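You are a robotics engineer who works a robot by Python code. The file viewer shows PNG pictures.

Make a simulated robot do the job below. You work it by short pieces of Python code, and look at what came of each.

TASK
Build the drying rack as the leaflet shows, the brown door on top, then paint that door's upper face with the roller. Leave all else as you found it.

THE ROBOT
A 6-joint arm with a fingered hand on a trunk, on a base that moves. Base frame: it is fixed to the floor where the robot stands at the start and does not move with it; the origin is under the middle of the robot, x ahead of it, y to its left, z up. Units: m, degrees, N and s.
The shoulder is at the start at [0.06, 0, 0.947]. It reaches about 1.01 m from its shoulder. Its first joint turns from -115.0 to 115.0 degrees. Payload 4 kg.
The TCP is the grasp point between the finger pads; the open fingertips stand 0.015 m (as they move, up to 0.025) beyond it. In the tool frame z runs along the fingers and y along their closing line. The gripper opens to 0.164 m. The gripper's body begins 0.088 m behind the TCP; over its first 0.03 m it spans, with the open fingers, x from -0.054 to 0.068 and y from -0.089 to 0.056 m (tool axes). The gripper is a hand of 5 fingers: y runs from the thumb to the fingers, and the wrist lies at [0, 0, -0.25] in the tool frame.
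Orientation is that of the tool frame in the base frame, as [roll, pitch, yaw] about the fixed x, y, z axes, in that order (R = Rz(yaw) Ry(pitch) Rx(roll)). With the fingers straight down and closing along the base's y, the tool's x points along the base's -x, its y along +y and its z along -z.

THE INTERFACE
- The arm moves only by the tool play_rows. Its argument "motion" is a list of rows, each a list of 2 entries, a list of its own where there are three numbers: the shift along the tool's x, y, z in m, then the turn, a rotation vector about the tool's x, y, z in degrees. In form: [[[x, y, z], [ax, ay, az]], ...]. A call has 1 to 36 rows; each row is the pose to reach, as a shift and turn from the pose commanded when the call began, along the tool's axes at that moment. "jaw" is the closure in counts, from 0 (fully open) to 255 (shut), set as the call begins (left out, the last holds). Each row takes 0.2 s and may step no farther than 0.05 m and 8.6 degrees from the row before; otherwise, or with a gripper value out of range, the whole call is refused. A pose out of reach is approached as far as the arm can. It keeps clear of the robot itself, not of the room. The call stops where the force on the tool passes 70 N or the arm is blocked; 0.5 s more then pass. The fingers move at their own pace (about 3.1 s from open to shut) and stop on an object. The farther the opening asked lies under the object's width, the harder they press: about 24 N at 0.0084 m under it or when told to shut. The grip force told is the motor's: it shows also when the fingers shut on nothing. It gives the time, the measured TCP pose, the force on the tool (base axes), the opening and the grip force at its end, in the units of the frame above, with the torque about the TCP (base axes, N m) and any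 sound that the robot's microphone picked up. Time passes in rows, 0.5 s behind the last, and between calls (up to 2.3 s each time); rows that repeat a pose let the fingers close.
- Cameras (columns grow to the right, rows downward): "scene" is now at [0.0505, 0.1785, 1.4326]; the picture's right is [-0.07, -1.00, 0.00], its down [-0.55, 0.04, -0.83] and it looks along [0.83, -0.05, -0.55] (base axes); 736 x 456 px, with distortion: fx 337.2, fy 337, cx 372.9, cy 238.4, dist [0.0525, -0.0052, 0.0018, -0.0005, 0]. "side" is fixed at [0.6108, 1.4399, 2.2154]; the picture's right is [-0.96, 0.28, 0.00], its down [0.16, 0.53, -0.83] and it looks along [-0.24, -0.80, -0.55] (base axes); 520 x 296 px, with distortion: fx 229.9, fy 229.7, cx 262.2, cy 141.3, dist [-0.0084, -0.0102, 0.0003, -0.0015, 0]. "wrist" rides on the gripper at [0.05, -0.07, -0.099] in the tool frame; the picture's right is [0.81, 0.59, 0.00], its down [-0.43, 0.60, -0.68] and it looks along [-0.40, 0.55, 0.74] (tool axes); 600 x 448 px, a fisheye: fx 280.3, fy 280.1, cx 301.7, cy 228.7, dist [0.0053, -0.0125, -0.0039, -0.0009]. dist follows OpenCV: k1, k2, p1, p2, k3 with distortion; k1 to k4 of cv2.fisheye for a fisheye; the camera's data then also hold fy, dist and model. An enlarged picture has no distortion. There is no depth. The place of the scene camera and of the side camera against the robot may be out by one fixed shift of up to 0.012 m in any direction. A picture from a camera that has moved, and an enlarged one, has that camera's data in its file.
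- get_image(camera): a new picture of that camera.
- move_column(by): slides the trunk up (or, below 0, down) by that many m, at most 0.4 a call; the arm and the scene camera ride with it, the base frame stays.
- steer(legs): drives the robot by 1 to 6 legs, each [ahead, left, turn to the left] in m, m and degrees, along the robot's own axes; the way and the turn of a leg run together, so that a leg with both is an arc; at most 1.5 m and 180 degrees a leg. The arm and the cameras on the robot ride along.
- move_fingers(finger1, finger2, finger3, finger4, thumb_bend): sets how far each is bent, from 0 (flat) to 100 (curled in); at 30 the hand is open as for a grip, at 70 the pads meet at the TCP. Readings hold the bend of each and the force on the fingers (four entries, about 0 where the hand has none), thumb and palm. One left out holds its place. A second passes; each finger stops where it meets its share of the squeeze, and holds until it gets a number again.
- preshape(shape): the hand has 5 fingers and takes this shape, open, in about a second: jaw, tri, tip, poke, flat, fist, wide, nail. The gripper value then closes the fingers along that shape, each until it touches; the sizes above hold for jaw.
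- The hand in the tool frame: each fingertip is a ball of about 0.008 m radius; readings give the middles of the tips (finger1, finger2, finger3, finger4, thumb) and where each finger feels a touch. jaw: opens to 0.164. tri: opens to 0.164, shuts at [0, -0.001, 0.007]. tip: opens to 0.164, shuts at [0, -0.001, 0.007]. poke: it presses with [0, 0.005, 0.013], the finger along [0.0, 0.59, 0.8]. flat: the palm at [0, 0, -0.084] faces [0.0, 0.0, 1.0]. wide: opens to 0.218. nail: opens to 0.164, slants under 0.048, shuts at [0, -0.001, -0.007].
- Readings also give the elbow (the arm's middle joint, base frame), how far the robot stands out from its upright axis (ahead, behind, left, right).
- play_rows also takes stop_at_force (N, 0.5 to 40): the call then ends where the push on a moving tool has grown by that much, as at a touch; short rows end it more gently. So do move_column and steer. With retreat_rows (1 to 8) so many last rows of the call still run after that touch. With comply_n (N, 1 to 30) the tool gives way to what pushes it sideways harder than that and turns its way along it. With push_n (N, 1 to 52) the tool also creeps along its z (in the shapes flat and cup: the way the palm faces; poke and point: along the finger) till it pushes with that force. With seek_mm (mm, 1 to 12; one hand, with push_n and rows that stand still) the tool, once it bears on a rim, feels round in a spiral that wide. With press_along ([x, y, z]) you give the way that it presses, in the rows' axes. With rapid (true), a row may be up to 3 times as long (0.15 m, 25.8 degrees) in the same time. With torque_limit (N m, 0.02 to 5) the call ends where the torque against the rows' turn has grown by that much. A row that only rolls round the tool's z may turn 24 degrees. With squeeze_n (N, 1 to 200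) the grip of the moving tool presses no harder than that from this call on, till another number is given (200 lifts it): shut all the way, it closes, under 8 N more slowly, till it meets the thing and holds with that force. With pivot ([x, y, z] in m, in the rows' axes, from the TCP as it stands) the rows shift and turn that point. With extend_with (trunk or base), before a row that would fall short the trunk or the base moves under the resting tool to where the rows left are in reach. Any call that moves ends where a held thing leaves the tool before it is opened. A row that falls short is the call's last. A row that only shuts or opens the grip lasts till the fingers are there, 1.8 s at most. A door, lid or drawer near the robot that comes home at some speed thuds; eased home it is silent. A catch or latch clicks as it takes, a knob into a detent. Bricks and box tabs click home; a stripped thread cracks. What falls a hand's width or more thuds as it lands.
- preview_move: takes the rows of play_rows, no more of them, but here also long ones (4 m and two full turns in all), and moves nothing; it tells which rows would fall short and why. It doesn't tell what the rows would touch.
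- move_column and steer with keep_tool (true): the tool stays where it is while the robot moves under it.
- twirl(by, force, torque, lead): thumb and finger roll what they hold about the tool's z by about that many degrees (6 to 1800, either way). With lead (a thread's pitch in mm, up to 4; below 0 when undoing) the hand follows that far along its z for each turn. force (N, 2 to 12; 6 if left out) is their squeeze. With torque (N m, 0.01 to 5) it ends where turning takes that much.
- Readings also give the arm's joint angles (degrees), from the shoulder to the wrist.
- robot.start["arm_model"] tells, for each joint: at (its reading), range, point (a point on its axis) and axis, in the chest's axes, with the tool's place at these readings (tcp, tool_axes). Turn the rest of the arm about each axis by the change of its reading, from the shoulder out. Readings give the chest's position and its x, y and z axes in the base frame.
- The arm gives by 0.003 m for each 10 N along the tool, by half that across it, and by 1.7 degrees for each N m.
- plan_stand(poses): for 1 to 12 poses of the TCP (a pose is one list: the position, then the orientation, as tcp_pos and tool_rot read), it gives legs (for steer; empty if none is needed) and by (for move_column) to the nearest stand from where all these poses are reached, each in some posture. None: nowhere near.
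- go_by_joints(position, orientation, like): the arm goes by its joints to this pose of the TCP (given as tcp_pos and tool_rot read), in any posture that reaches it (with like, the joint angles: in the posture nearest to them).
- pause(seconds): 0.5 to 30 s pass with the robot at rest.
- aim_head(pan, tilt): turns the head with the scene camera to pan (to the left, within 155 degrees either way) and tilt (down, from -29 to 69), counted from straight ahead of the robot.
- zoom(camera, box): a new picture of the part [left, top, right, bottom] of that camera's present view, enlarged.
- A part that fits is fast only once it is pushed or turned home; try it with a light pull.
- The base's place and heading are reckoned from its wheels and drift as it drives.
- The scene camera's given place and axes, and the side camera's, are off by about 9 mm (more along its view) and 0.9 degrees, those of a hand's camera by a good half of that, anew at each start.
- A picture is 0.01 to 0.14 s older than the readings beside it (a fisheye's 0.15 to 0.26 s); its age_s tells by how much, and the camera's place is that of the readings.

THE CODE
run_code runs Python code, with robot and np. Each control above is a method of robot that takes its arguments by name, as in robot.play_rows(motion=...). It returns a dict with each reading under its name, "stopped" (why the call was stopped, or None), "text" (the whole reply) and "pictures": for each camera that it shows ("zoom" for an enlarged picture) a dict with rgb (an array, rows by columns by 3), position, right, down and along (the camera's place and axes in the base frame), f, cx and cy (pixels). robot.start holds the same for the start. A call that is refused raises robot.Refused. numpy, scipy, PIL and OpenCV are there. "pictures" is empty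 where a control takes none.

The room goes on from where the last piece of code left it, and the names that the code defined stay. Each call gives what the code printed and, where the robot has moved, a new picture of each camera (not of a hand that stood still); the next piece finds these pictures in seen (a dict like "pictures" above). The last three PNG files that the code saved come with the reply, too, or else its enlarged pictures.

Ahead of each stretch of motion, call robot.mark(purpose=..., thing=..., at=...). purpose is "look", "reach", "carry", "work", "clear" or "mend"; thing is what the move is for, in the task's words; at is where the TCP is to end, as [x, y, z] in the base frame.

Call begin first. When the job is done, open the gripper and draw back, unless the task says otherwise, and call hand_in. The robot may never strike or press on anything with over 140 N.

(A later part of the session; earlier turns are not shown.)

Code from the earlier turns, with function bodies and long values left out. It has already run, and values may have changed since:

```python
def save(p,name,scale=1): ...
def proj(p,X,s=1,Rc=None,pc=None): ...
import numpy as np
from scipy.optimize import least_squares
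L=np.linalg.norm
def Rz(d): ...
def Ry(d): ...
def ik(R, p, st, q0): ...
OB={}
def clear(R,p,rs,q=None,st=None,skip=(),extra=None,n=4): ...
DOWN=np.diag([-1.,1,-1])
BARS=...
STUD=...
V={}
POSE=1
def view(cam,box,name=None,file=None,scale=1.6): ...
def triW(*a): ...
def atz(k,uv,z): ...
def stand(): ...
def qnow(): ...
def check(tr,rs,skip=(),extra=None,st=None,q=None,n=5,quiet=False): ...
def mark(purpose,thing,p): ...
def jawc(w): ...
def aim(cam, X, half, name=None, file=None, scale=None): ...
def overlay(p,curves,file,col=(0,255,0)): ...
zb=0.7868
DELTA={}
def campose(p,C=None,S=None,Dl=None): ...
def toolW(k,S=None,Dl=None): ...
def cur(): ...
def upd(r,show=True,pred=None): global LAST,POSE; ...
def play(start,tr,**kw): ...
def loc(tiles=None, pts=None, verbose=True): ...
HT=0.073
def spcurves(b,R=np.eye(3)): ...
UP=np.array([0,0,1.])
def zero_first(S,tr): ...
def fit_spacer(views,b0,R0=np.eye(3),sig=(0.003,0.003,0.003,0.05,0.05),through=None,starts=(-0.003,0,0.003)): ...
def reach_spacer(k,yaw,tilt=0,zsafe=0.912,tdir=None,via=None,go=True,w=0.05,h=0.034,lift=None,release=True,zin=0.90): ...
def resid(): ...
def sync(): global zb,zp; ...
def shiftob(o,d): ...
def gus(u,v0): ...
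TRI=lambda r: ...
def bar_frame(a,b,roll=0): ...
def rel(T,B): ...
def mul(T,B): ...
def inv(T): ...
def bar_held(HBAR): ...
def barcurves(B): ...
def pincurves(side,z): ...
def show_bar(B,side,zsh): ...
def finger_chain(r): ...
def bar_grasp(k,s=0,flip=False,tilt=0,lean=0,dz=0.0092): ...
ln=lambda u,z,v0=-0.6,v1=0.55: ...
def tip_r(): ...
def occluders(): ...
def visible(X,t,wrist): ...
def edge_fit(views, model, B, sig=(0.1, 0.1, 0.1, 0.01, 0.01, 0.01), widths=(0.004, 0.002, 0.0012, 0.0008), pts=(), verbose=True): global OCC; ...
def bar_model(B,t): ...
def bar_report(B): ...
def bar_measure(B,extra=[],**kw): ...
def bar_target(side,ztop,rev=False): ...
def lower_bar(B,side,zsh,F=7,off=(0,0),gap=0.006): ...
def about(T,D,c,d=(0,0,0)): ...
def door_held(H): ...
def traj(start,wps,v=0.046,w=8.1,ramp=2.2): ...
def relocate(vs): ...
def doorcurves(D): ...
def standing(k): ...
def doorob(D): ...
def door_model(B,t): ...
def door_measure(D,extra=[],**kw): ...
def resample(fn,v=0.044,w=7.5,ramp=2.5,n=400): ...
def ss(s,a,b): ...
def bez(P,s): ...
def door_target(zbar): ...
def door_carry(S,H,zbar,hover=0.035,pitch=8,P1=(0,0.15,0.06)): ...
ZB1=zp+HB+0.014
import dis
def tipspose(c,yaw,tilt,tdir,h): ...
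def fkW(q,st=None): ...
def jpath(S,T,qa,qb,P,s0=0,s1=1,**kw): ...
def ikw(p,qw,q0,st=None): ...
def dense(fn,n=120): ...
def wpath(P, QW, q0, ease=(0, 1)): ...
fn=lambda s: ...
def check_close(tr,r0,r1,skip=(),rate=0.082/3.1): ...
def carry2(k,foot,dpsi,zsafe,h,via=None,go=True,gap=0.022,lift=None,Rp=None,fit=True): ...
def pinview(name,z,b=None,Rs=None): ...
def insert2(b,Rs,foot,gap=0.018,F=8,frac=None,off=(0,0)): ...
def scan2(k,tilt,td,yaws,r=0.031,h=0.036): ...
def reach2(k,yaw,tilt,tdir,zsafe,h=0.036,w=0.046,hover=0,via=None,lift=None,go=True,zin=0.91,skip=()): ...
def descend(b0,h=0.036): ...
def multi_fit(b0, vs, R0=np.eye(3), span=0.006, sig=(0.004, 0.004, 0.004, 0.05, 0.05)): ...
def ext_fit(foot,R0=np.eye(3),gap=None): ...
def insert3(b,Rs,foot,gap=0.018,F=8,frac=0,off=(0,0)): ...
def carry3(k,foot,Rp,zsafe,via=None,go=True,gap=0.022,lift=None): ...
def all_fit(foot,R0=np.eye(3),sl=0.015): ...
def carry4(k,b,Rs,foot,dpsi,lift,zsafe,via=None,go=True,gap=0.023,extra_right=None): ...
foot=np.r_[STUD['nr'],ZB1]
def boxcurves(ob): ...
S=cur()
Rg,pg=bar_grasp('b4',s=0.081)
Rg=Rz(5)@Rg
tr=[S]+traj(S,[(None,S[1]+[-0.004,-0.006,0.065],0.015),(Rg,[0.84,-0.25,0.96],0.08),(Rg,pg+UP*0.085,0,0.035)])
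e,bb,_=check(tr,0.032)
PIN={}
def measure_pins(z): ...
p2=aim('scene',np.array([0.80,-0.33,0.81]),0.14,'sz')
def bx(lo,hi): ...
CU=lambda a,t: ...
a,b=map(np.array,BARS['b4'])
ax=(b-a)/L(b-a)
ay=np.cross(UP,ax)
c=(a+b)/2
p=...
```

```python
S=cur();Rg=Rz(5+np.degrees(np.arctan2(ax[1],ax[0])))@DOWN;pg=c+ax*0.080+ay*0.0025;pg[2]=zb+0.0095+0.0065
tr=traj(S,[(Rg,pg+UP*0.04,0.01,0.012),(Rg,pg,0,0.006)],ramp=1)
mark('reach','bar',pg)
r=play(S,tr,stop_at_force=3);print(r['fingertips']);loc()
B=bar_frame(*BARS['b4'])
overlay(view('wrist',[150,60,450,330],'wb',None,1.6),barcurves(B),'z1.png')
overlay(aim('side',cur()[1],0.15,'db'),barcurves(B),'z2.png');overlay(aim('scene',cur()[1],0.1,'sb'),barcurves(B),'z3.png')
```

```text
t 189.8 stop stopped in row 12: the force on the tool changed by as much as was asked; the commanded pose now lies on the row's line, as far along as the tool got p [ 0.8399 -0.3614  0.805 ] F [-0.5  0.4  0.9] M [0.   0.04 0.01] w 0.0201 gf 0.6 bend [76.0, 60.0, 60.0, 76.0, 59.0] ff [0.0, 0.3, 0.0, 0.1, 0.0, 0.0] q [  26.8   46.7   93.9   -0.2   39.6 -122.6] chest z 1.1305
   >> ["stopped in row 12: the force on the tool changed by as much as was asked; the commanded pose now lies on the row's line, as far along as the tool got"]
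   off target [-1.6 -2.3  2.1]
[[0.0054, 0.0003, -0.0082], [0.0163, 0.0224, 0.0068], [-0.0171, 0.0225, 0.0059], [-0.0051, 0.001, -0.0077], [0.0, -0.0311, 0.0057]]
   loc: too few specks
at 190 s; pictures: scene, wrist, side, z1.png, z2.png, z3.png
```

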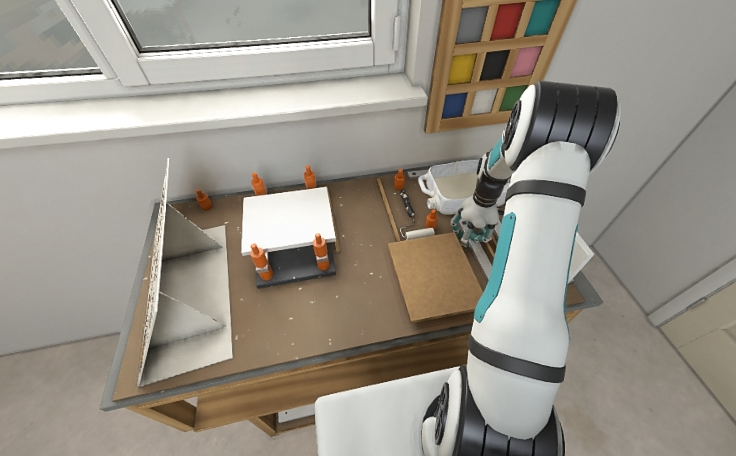

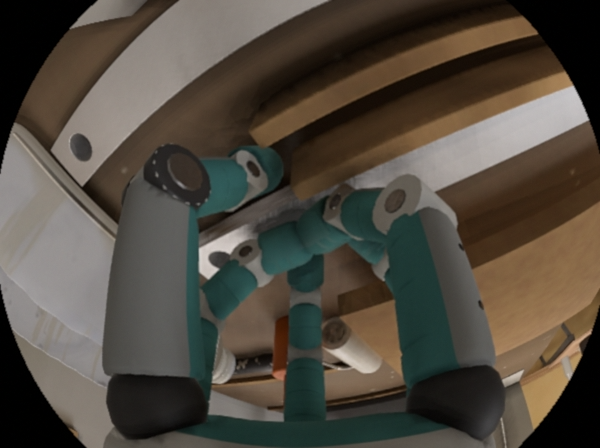

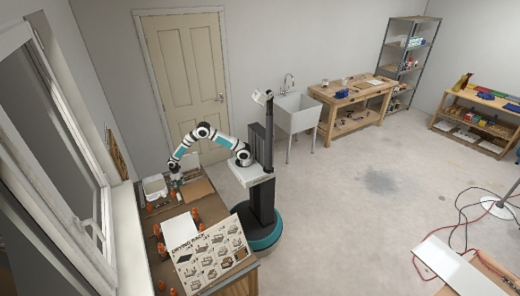

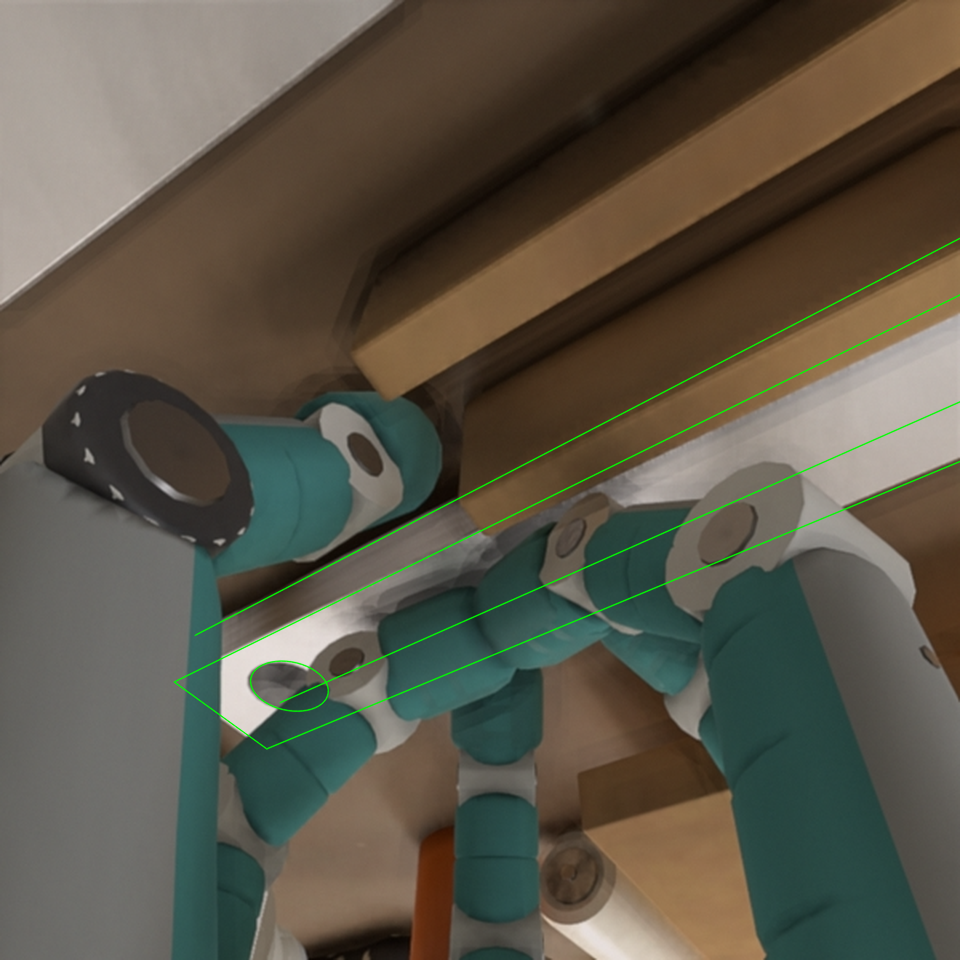

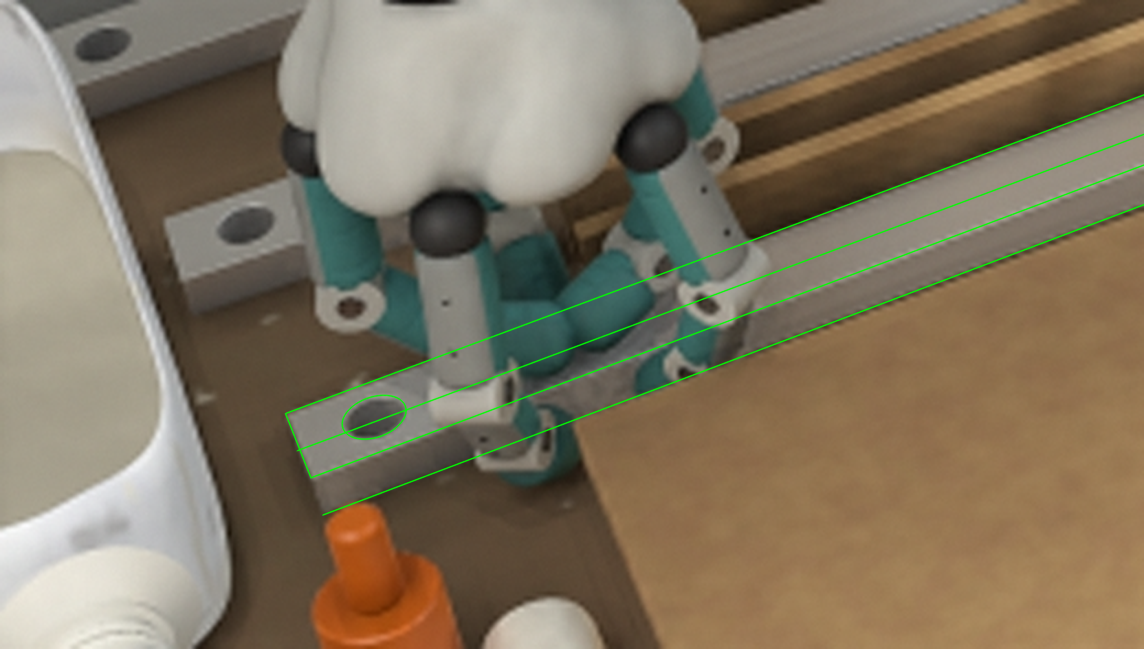

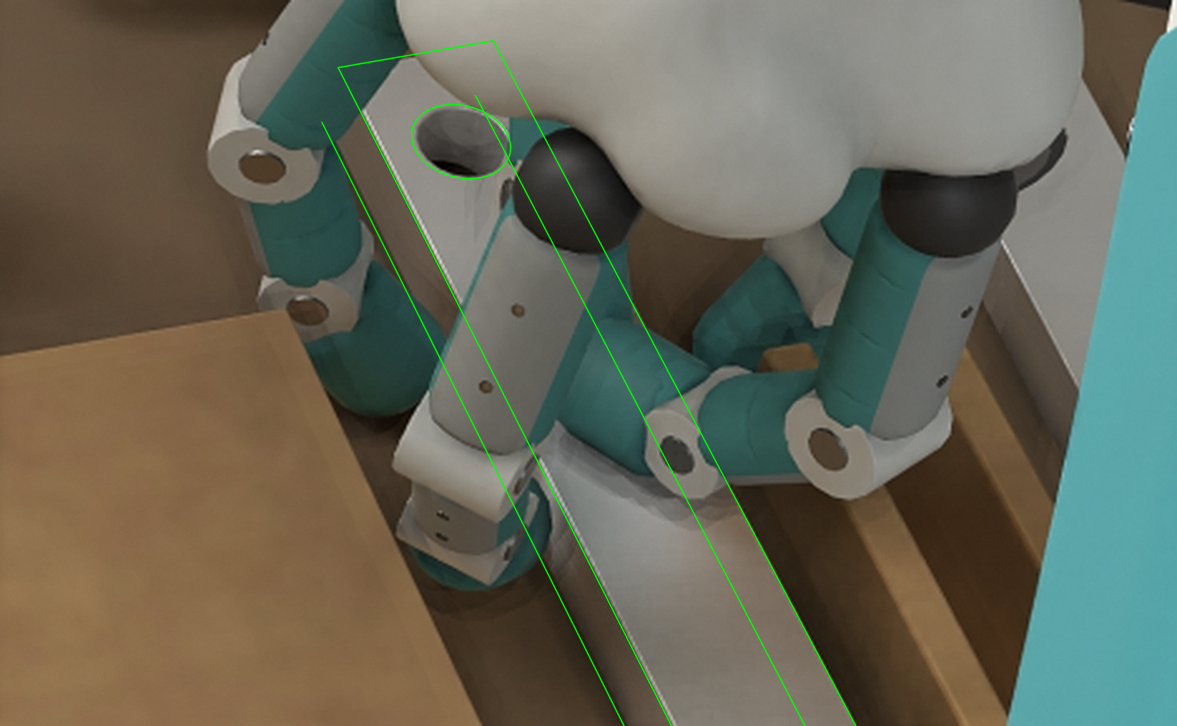

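```python
def pnp_shift(p,prs,apply=False,sig=0.003):
    Rc,t=campose(p)
    f=lambda x:np.r_[np.concatenate([(proj(p,np.array(X),p['scale'],Rc,t+x)-uv)/2 for X,uv in prs]),x/sig]
    s=least_squares(f,np.zeros(3),x_scale=0.001);print('  shift',(s.x*1000).round(1),'res px',(s.fun[:-3]*2).round(0));return s.x
prs=[((0.8279,-0.3905,0.817),(458,497)),((0.8279,-0.3832,0.817),(487,533)),((0.828,-0.4150,0.817),(354,357)),((0.828,-0.408,0.817),(391,401)),(BARS['b4'][1],(288,686))]
x=pnp_shift(V['wb'],prs);print(cur()[1]+x,pg)
print(dis.Bytecode(toolW).dis()[:1500])
```

```text
shift [-1.   0.2  1.8] res px [ 3.  3. -0.  2.  1. -2. -3.  0. -1. -5.]
[ 0.8389 -0.3612  0.8068] [ 0.8415 -0.3591  0.8029]
 14           RESUME                   0

 15           LOAD_GLOBAL              0 (PRIOR)
              LOAD_FAST                0 (k)
              BINARY_SUBSCR
              UNPACK_SEQUENCE          2
              STORE_FAST_STORE_FAST   52 (Rt, pt)
              LOAD_GLOBAL              3 (O2W + NULL)
              LOAD_GLOBAL              4 (TOOL)
              LOAD_FAST                0 (k)
              BINARY_SUBSCR
              LOAD_CONST               1 (0)
              BINARY_SUBSCR
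              LOAD_FAST                1 (S)
              CALL                     2
              UNPACK_SEQUENCE          2
              STORE_FAST_STORE_FAST   86 (Rw, tw)
              LOAD_FAST                2 (Dl)
              POP_JUMP_IF_NOT_NONE     6 (to L1)
              LOAD_GLOBAL              6 (DELTA)
              JUMP_FORWARD             1 (to L2)
      L1:     LOAD_FAST                2 (Dl)
      L2:     LOAD_ATTR                9 (get + NULL|self)
              LOAD_FAST                0 (k)
              LOAD_GLOBAL             10 (np)
              LOAD_ATTR               13 (zeros + NULL|self)
              LOAD_CONST               2 (6)
              CALL                     1
              CALL                     2
              STORE_FAST               7 (d)
              LOAD_GLOBAL             15 (rv + NULL)
              LOAD_FAST                7 (d)
              LOAD_CONST               0 (None)
              LOAD_CONST               3 (3)
at 190 s; pictures: none, as the robot has not moved
```

```python
DELTA[POSE]=np.r_[np.zeros(3),x] if False else DELTA.get(POSE,np.zeros(6))
S=cur();d=pg-(S[1]+x)
tr=[(S[0],S[1]+[d[0],d[1],0]),(S[0],S[1]+[d[0],d[1],d[2]*0.5]),(S[0],S[1]+d+[0,0,-0.0005])]
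r=play(S,tr,stop_at_force=3);print(r['fingertips']);loc()
overlay(view('wrist',[150,60,450,330],'wb',None,1.6),barcurves(B)+boxcurves(OB['hold1'][1][0]),'z1.png')
overlay(aim('scene',cur()[1],0.1,'sb'),barcurves(B),'z3.png')
```

```text
t 191.2 stop stopped in row 3: the force on the tool changed by as much as was asked; the commanded pose now lies on the row's line, as far along as the tool got p [ 0.8435 -0.3581  0.8051] F [ 0.7 -0.2  1.9] M [ 0.08 -0.05  0.01] w 0.0199 gf 1.2 bend [76.0, 60.0, 60.0, 76.0, 60.0] ff [0.0, 0.0, 1.7, 0.0, 0.0, 0.0] q [  26.4   46.9   93.6   -0.1   39.8 -122.3] chest z 1.1305
   >> ['touch: [-, -, [-0.0177, 0.0213, 0.0161], -, -]', "stopped in row 3: the force on the tool changed by as much as was asked; the commanded pose now lies on the row's line, as far along as the tool got"]
   off target [1.  1.2 4.5]
[[0.0054, 0.0003, -0.0082], [0.0175, 0.0225, 0.0068], [-0.0167, 0.023, 0.0075], [-0.0051, 0.001, -0.0077], [-0.0003, -0.0305, 0.0064]]
   loc: too few specks
at 191 s; pictures: scene, wrist, side, z1.png, z3.png
```

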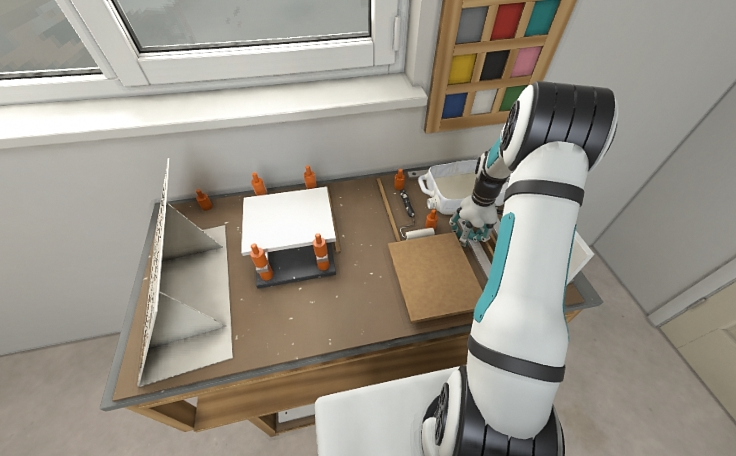

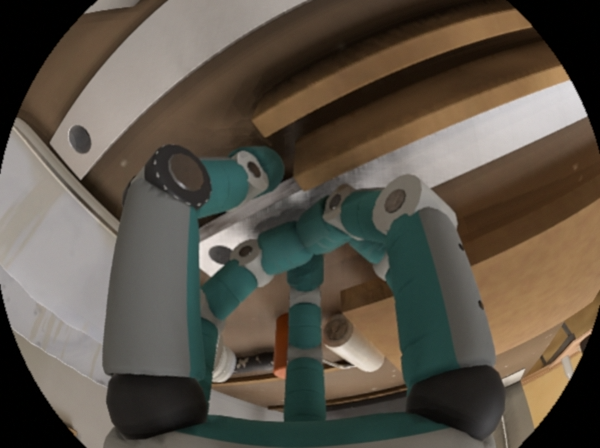

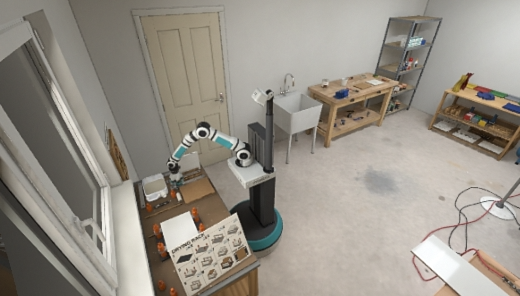

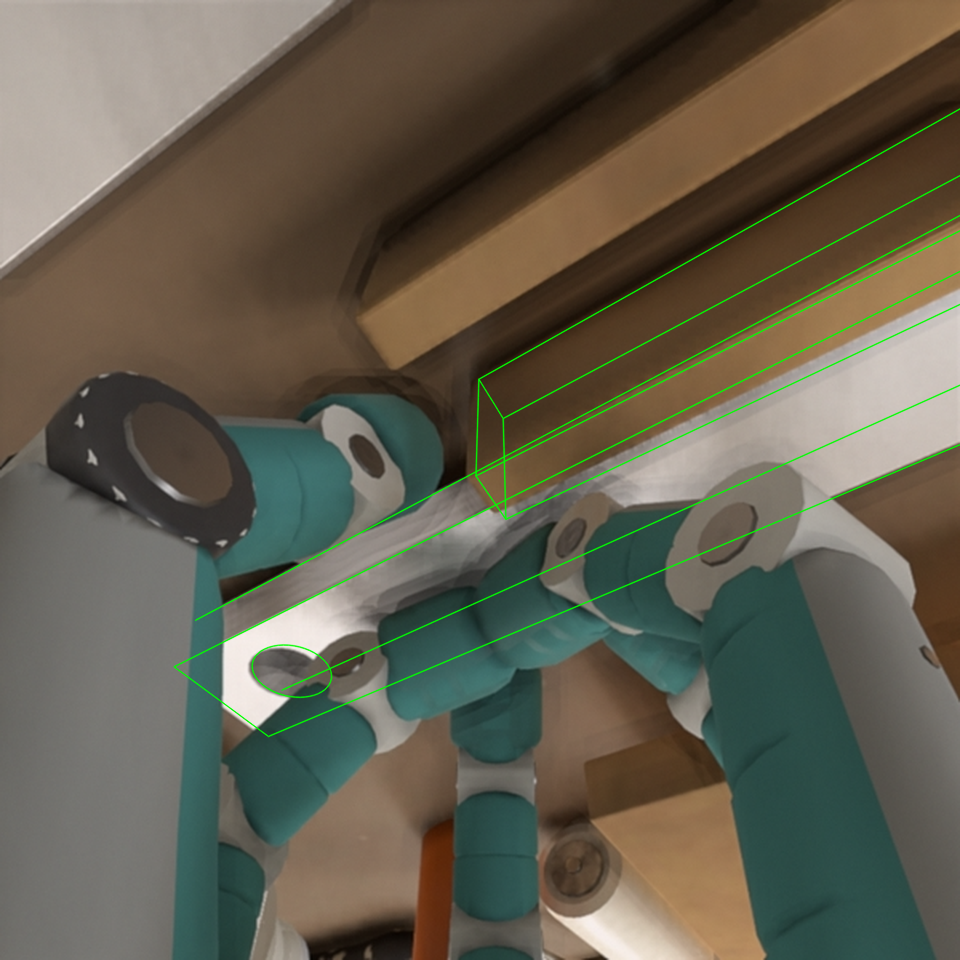

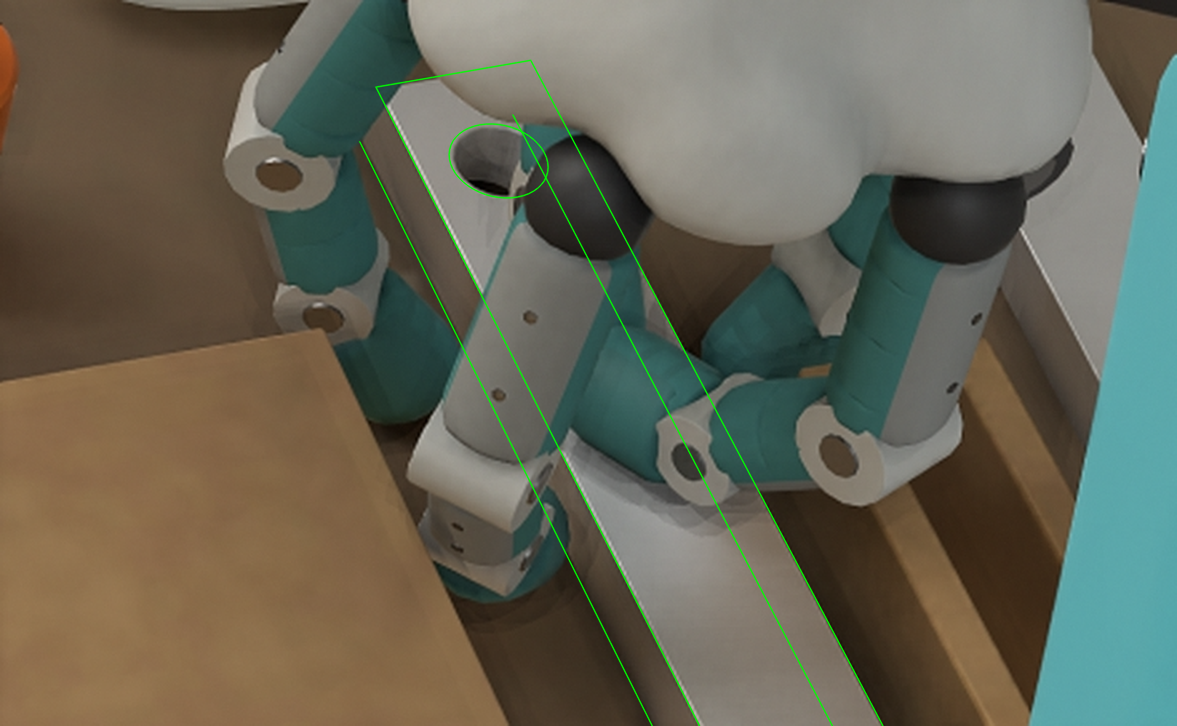

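```python
r=upd(robot.move_fingers(finger2=72,finger3=72,thumb_bend=72));print(r['fingertips']);loc()
B=bar_measure(B);print(rel(cur(),B))
```

```text
t 192.4 stop None p [ 0.845  -0.3605  0.8102] F [ 0.8 -3.9 14. ] M [ 0.16  0.23 -0.1 ] w 0.0103 gf 25.8 bend [76.0, 59.0, 60.0, 76.0, 70.0] ff [0.0, 25.7, 5.2, 0.1, 21.5, 0.0] q [  26.5   46.6   93.    -0.3   40.5 -122. ] chest z 1.1307
   >> ['mean force: [0.22, -2.9, 8.17]', 'touch: [-, [0.0154, 0.019, 0.0166], [-0.0119, 0.017, 0.0095], -, [0.0011, -0.0112, 0.0115]]']
[[0.0054, 0.0003, -0.0082], [0.013, 0.0225, 0.0111], [-0.0129, 0.0228, 0.0105], [-0.0051, 0.001, -0.0077], [0.0004, -0.0149, 0.0104]]
   loc: too few specks
  edges [37, 126, 23] med 0.37 moved [1.  0.7 0.2] [-2.86  1.06  0.98]
  holes [ 0.6327 -0.3666  0.8035] [ 0.8925 -0.3578  0.7986] roll -2.9 pitch -1.1
(array([[-0.9977, -0.0658, -0.0154],
       [-0.0665,  0.9967,  0.0471],
       [ 0.0122,  0.048 , -0.9988]]), array([0.0821, 0.0065, 0.0097]))
at 192 s; pictures: scene, wrist, side, z1.png, z2.png, z3.png
```

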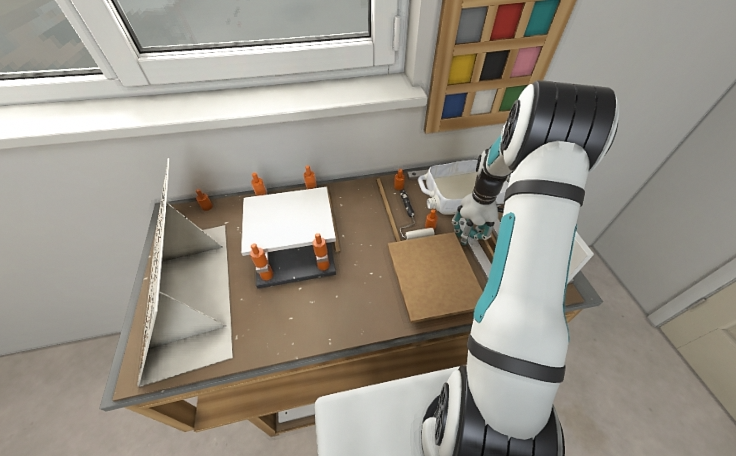

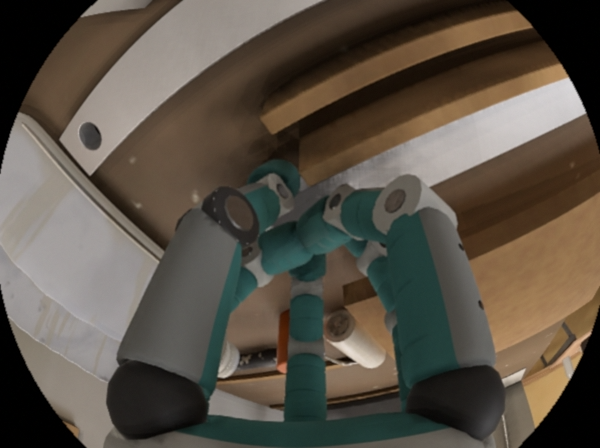

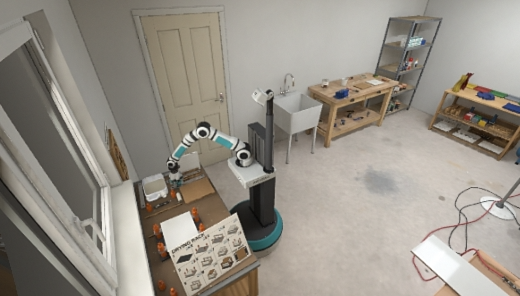

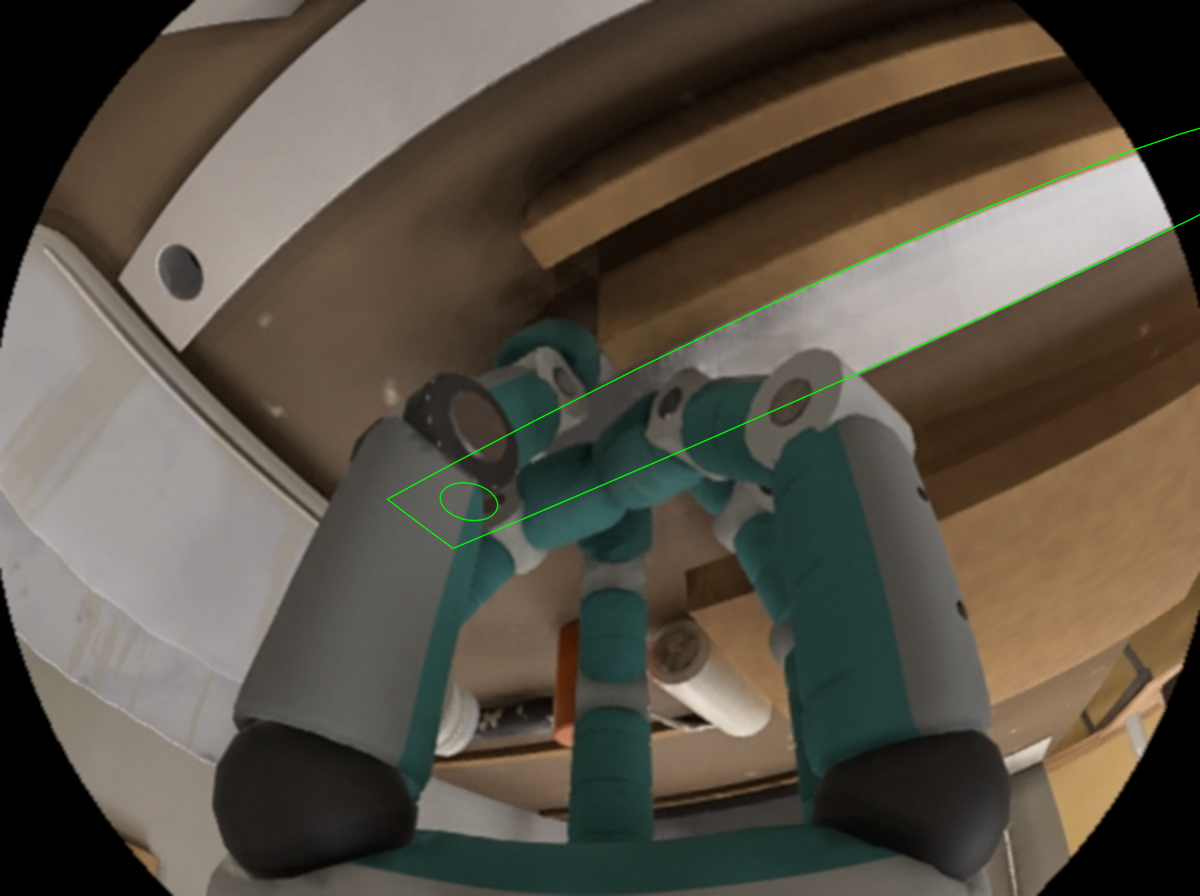

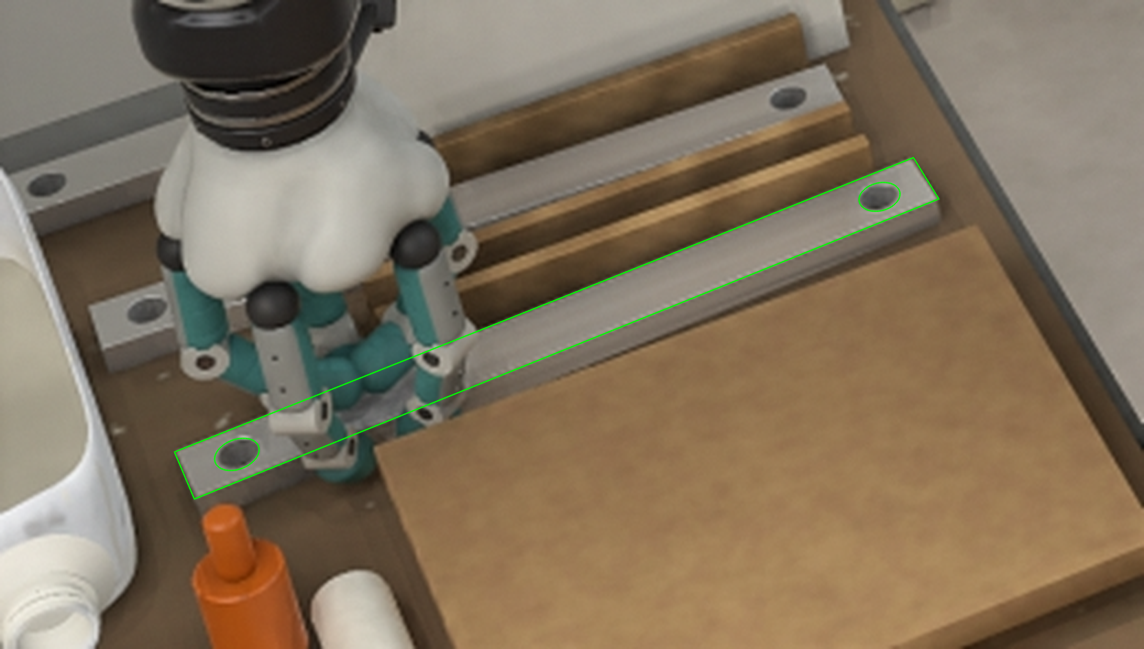

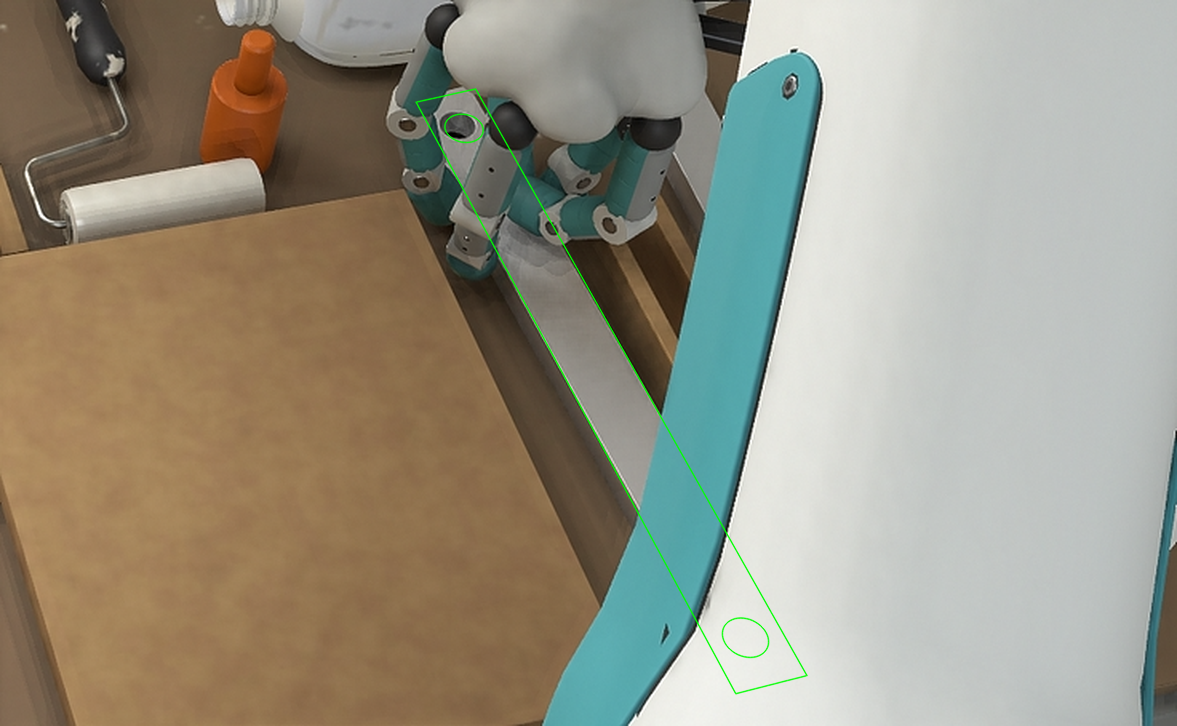

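```python
S=cur();H0=rel(S,B)
R1=Ry(3)@Rz(-3)@S[0]
tr=traj(S,[(R1,S[1]+[0,-0.001,0.04],0,0.012)],ramp=1.5,w=2)
mark('carry','bar',[0.868,0.227,0.93])
r=play(S,tr);print(r['fingertips']);loc()
B=mul(cur(),H0);B=about(B,Ry(-4),cur()[1])
B=bar_measure(B,widths=(0.008,0.004,0.002,0.0012,0.0008));print(rel(cur(),B))
```

```text
t 193.8 stop None p [ 0.8435 -0.3596  0.8457] F [ 0.  -0.3 -0.7] M [-0.01 -0.07 -0.01] w 0.003 gf 20.7 bend [76.0, 55.0, 57.0, 76.0, 70.0] ff [0.1, 11.5, 9.6, 0.0, 20.5, 0.1] q [  26.1   43.9   91.6   -1.8   47.3 -117.7] chest z 1.1311
   >> ['touch: [-, [0.0157, 0.0241, 0.0119], [-0.0122, 0.0256, 0.0099], -, [0.0, -0.0031, 0.0082]]']
   off target [-1.5  1.8 -4.5]
[[0.0054, 0.0003, -0.0082], [0.0153, 0.0291, 0.0152], [-0.0118, 0.0298, 0.0114], [-0.0051, 0.001, -0.0077], [0.0002, -0.0073, 0.0061]]
   loc: too few specks
  edges [42, 121, 29] med 0.51 moved [-2.2  1.6 -2. ] [-11.6   -3.7    5.12]
  holes [ 0.6298 -0.3656  0.8258] [ 0.8886 -0.3452  0.8396] roll -14.4 pitch 3.0
(array([[-0.9937,  0.0034,  0.1122],
       [ 0.0317,  0.9674,  0.2513],
       [-0.1076,  0.2533, -0.9614]]), array([0.0831, 0.0081, 0.0176]))
at 194 s; pictures: scene, wrist, side, z1.png, z2.png, z3.png
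```

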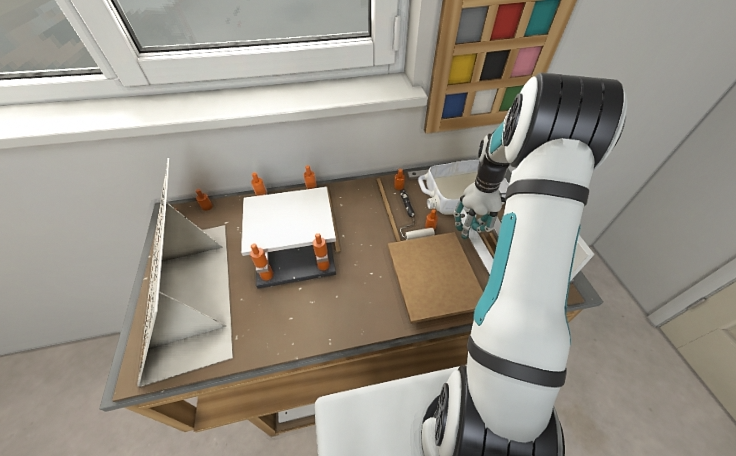

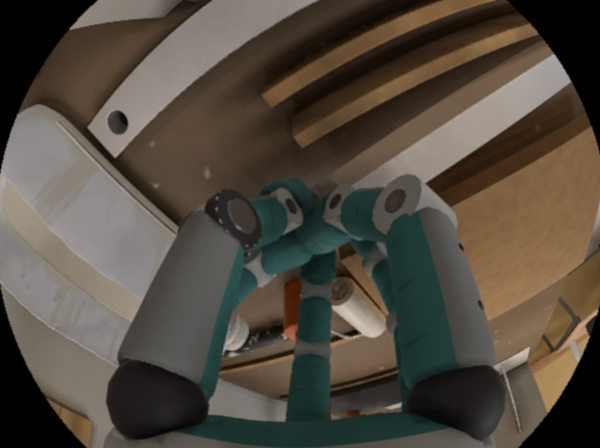

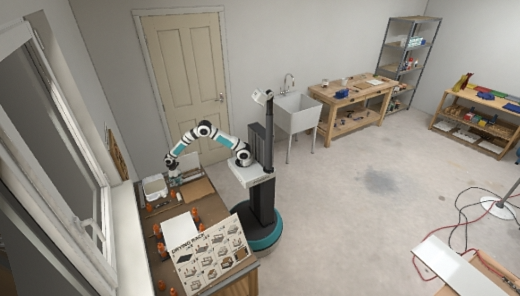

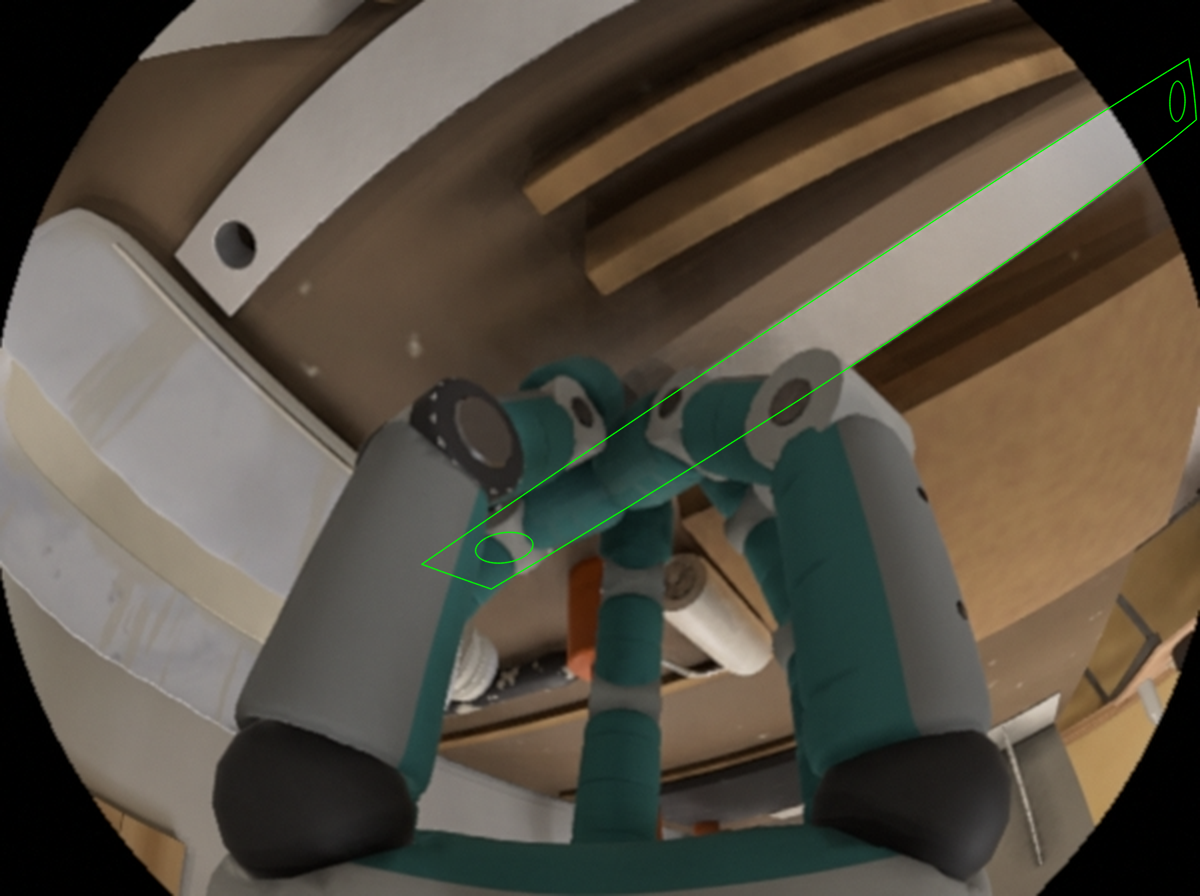

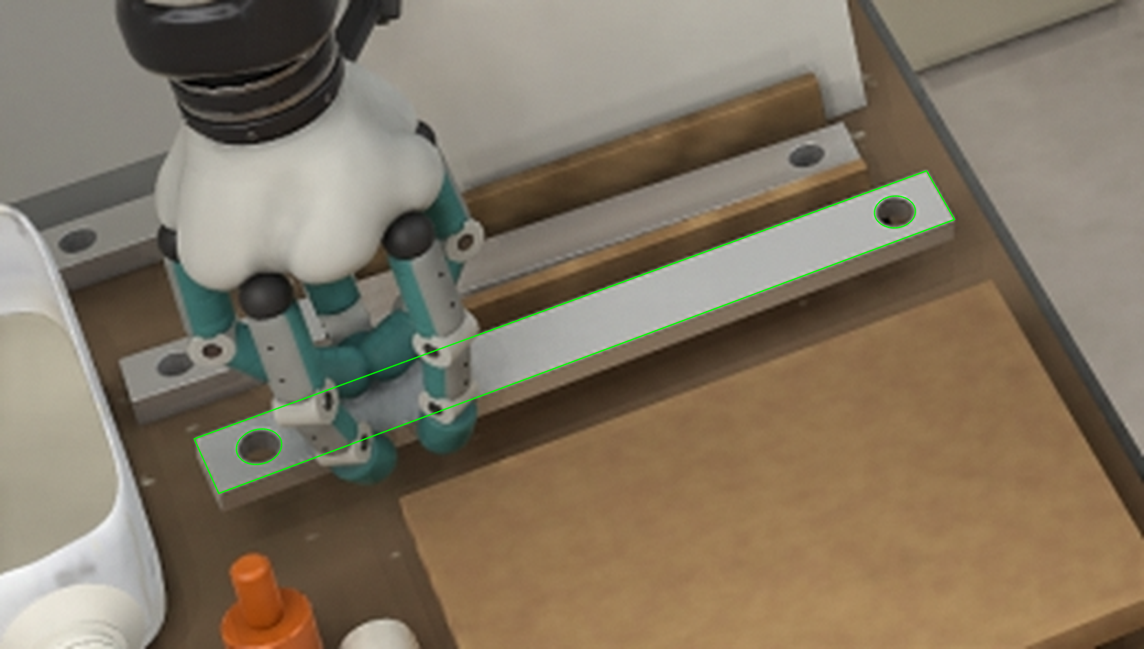

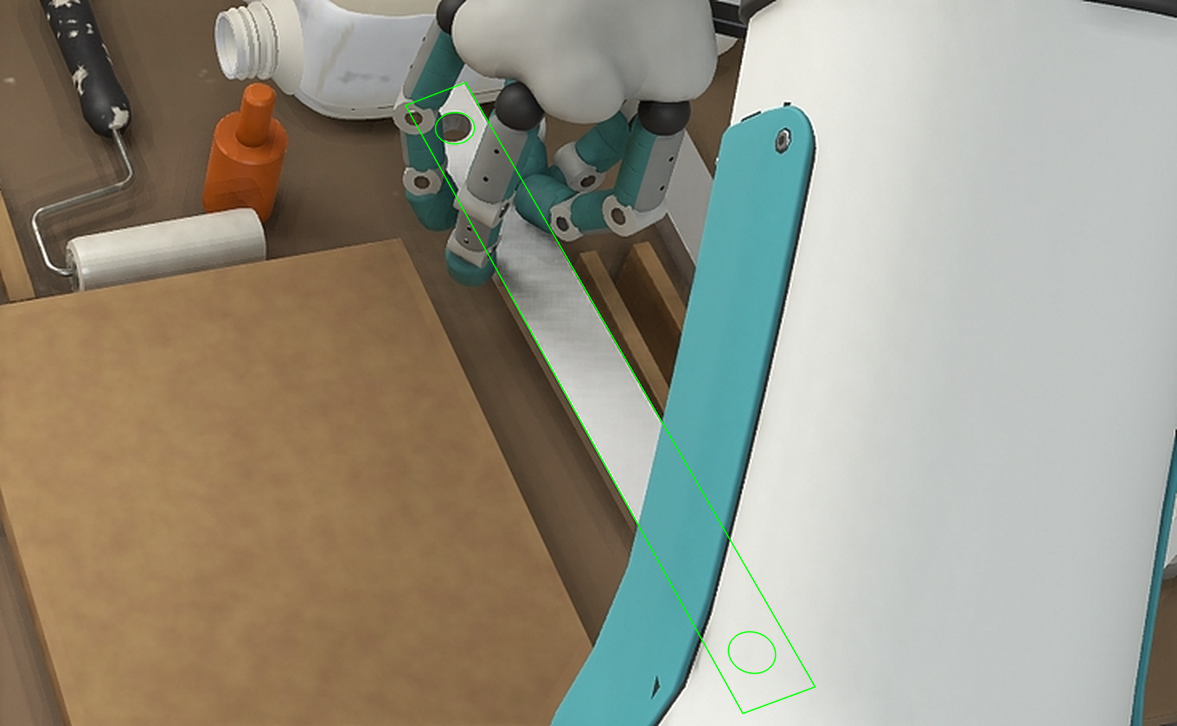

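```python
S=cur();H=rel(S,B)
ZBR=0.8218
Bt=bar_frame([0.715-0.13,-0.195,ZBR+0.014],[0.715+0.13,-0.195,ZBR+0.014])
T=mul(Bt,inv(H));T=about(T,Ry(1.0),T[1])
print(T,ik(*T,stand(),qnow()))
tr=traj(S,[(Ry(3)@S[0],S[1]+UP*0.02,0.01,0.02),(T[0],T[1]+UP*0.022,0.02,0.035),(T[0],T[1]+UP*0.012,0,0.02)],w=4)
e,bb,_=check(tr,CU(0.03,0.02),extra=bar_held(H),skip=('b4',))
if e<0.5 and bb[0][0]>0.002:
    mark('mend','bar',T[1]);r=play(S,tr)
    if not r['stopped']:
        S=cur();tr=[(S[0],S[1]-UP*0.004*k) for k in range(1,7)]
        r=play(S,tr,stop_at_force=2.5);loc();print(r['fingertips'])
        B=bar_measure(Bt,widths=(0.008,0.004,0.002,0.0012,0.0008))
```

```text
(array([[-0.9916,  0.0361, -0.1244],
       [ 0.0034,  0.9674,  0.2533],
       [ 0.1295,  0.2507, -0.9594]]), array([ 0.7992, -0.2076,  0.8414])) (array([  18.5941,   38.9518,  104.2742,   15.2222,   49.5391, -118.7323]), np.float64(2.729173310832002e-13))
9 rows; ik err 0.0 qmin [  19.   37.   90.   -3.   48. -118.] qmax [  26.   44.  104.   15.   53. -116.] dq 4.0 
   [(0.0058, 'hold1', 'held', 0), (0.0106, 'brown', 't5', 8), (0.0112, 'roller', 'held', 8), (0.014, 'I', 'held', 4), (0.02, 'd2', 'cam', 0)]
t 196.5 stop None p [ 0.799  -0.2082  0.8532] F [ 0.3 -0.1 -0.6] M [ 0.   -0.11 -0.02] w 0.0024 gf 20.4 bend [76.0, 55.0, 57.0, 76.0, 69.0] ff [0.1, 11.0, 9.5, 0.0, 20.7, 0.0] q [  18.6   37.2  104.5   14.7   51.  -118.4] chest z 1.1311
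   read-pred [-0.4 -1.3 -0.3] [-0.04  0.16  0.29]
   >> ['touch: [-, [0.016, 0.0249, 0.0126], [-0.0107, 0.025, 0.0093], -, [-0.0002, -0.0027, 0.0076]]']
   off target [-0.2 -0.6 -0.1]
t 198.0 stop stopped in row 5: the force on the tool changed by as much as was asked; the commanded pose now lies on the row's line, as far along as the tool got p [ 0.7977 -0.2073  0.8429] F [0.5 0.7 5.2] M [-0.02 -0.08  0.02] w 0.005 gf 19.0 bend [76.0, 56.0, 57.0, 76.0, 70.0] ff [0.0, 8.6, 7.5, 0.1, 22.1, 0.1] q [  18.5   38.4  104.4   15.    49.9 -118.8] chest z 1.1308
   >> ['touch: [-, [0.0167, 0.0232, 0.0126], [-0.0107, 0.0236, 0.0092], -, [-0.0011, -0.0066, 0.0109]]', "stopped in row 5: the force on the tool changed by as much as was asked; the commanded pose now lies on the row's line, as far along as the tool got"]
   off target [-1.3  0.9 13.7]
   loc 3 specks rms 0.07 delta [ 0.3  0.3 -0.5] [-0.04 -0.01 -0.02] sd [1.  0.7 0.9] p [ 0.798  -0.207   0.8424]
[[0.0054, 0.0006, -0.0087], [0.0164, 0.0274, 0.0137], [-0.0113, 0.0281, 0.0119], [-0.0049, 0.0019, -0.0082], [-0.0003, -0.0101, 0.0084]]
  edges [44, 116, 98] med 0.75 moved [-0.3 -1.2  1.5] [-0.76 -0.63  0.95]
  holes [ 0.5847 -0.1984  0.8359] [ 0.8446 -0.1941  0.8387] roll -0.8 pitch 0.6
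at 198 s; pictures: scene, wrist, side, z1.png, z2.png, z3.png
```

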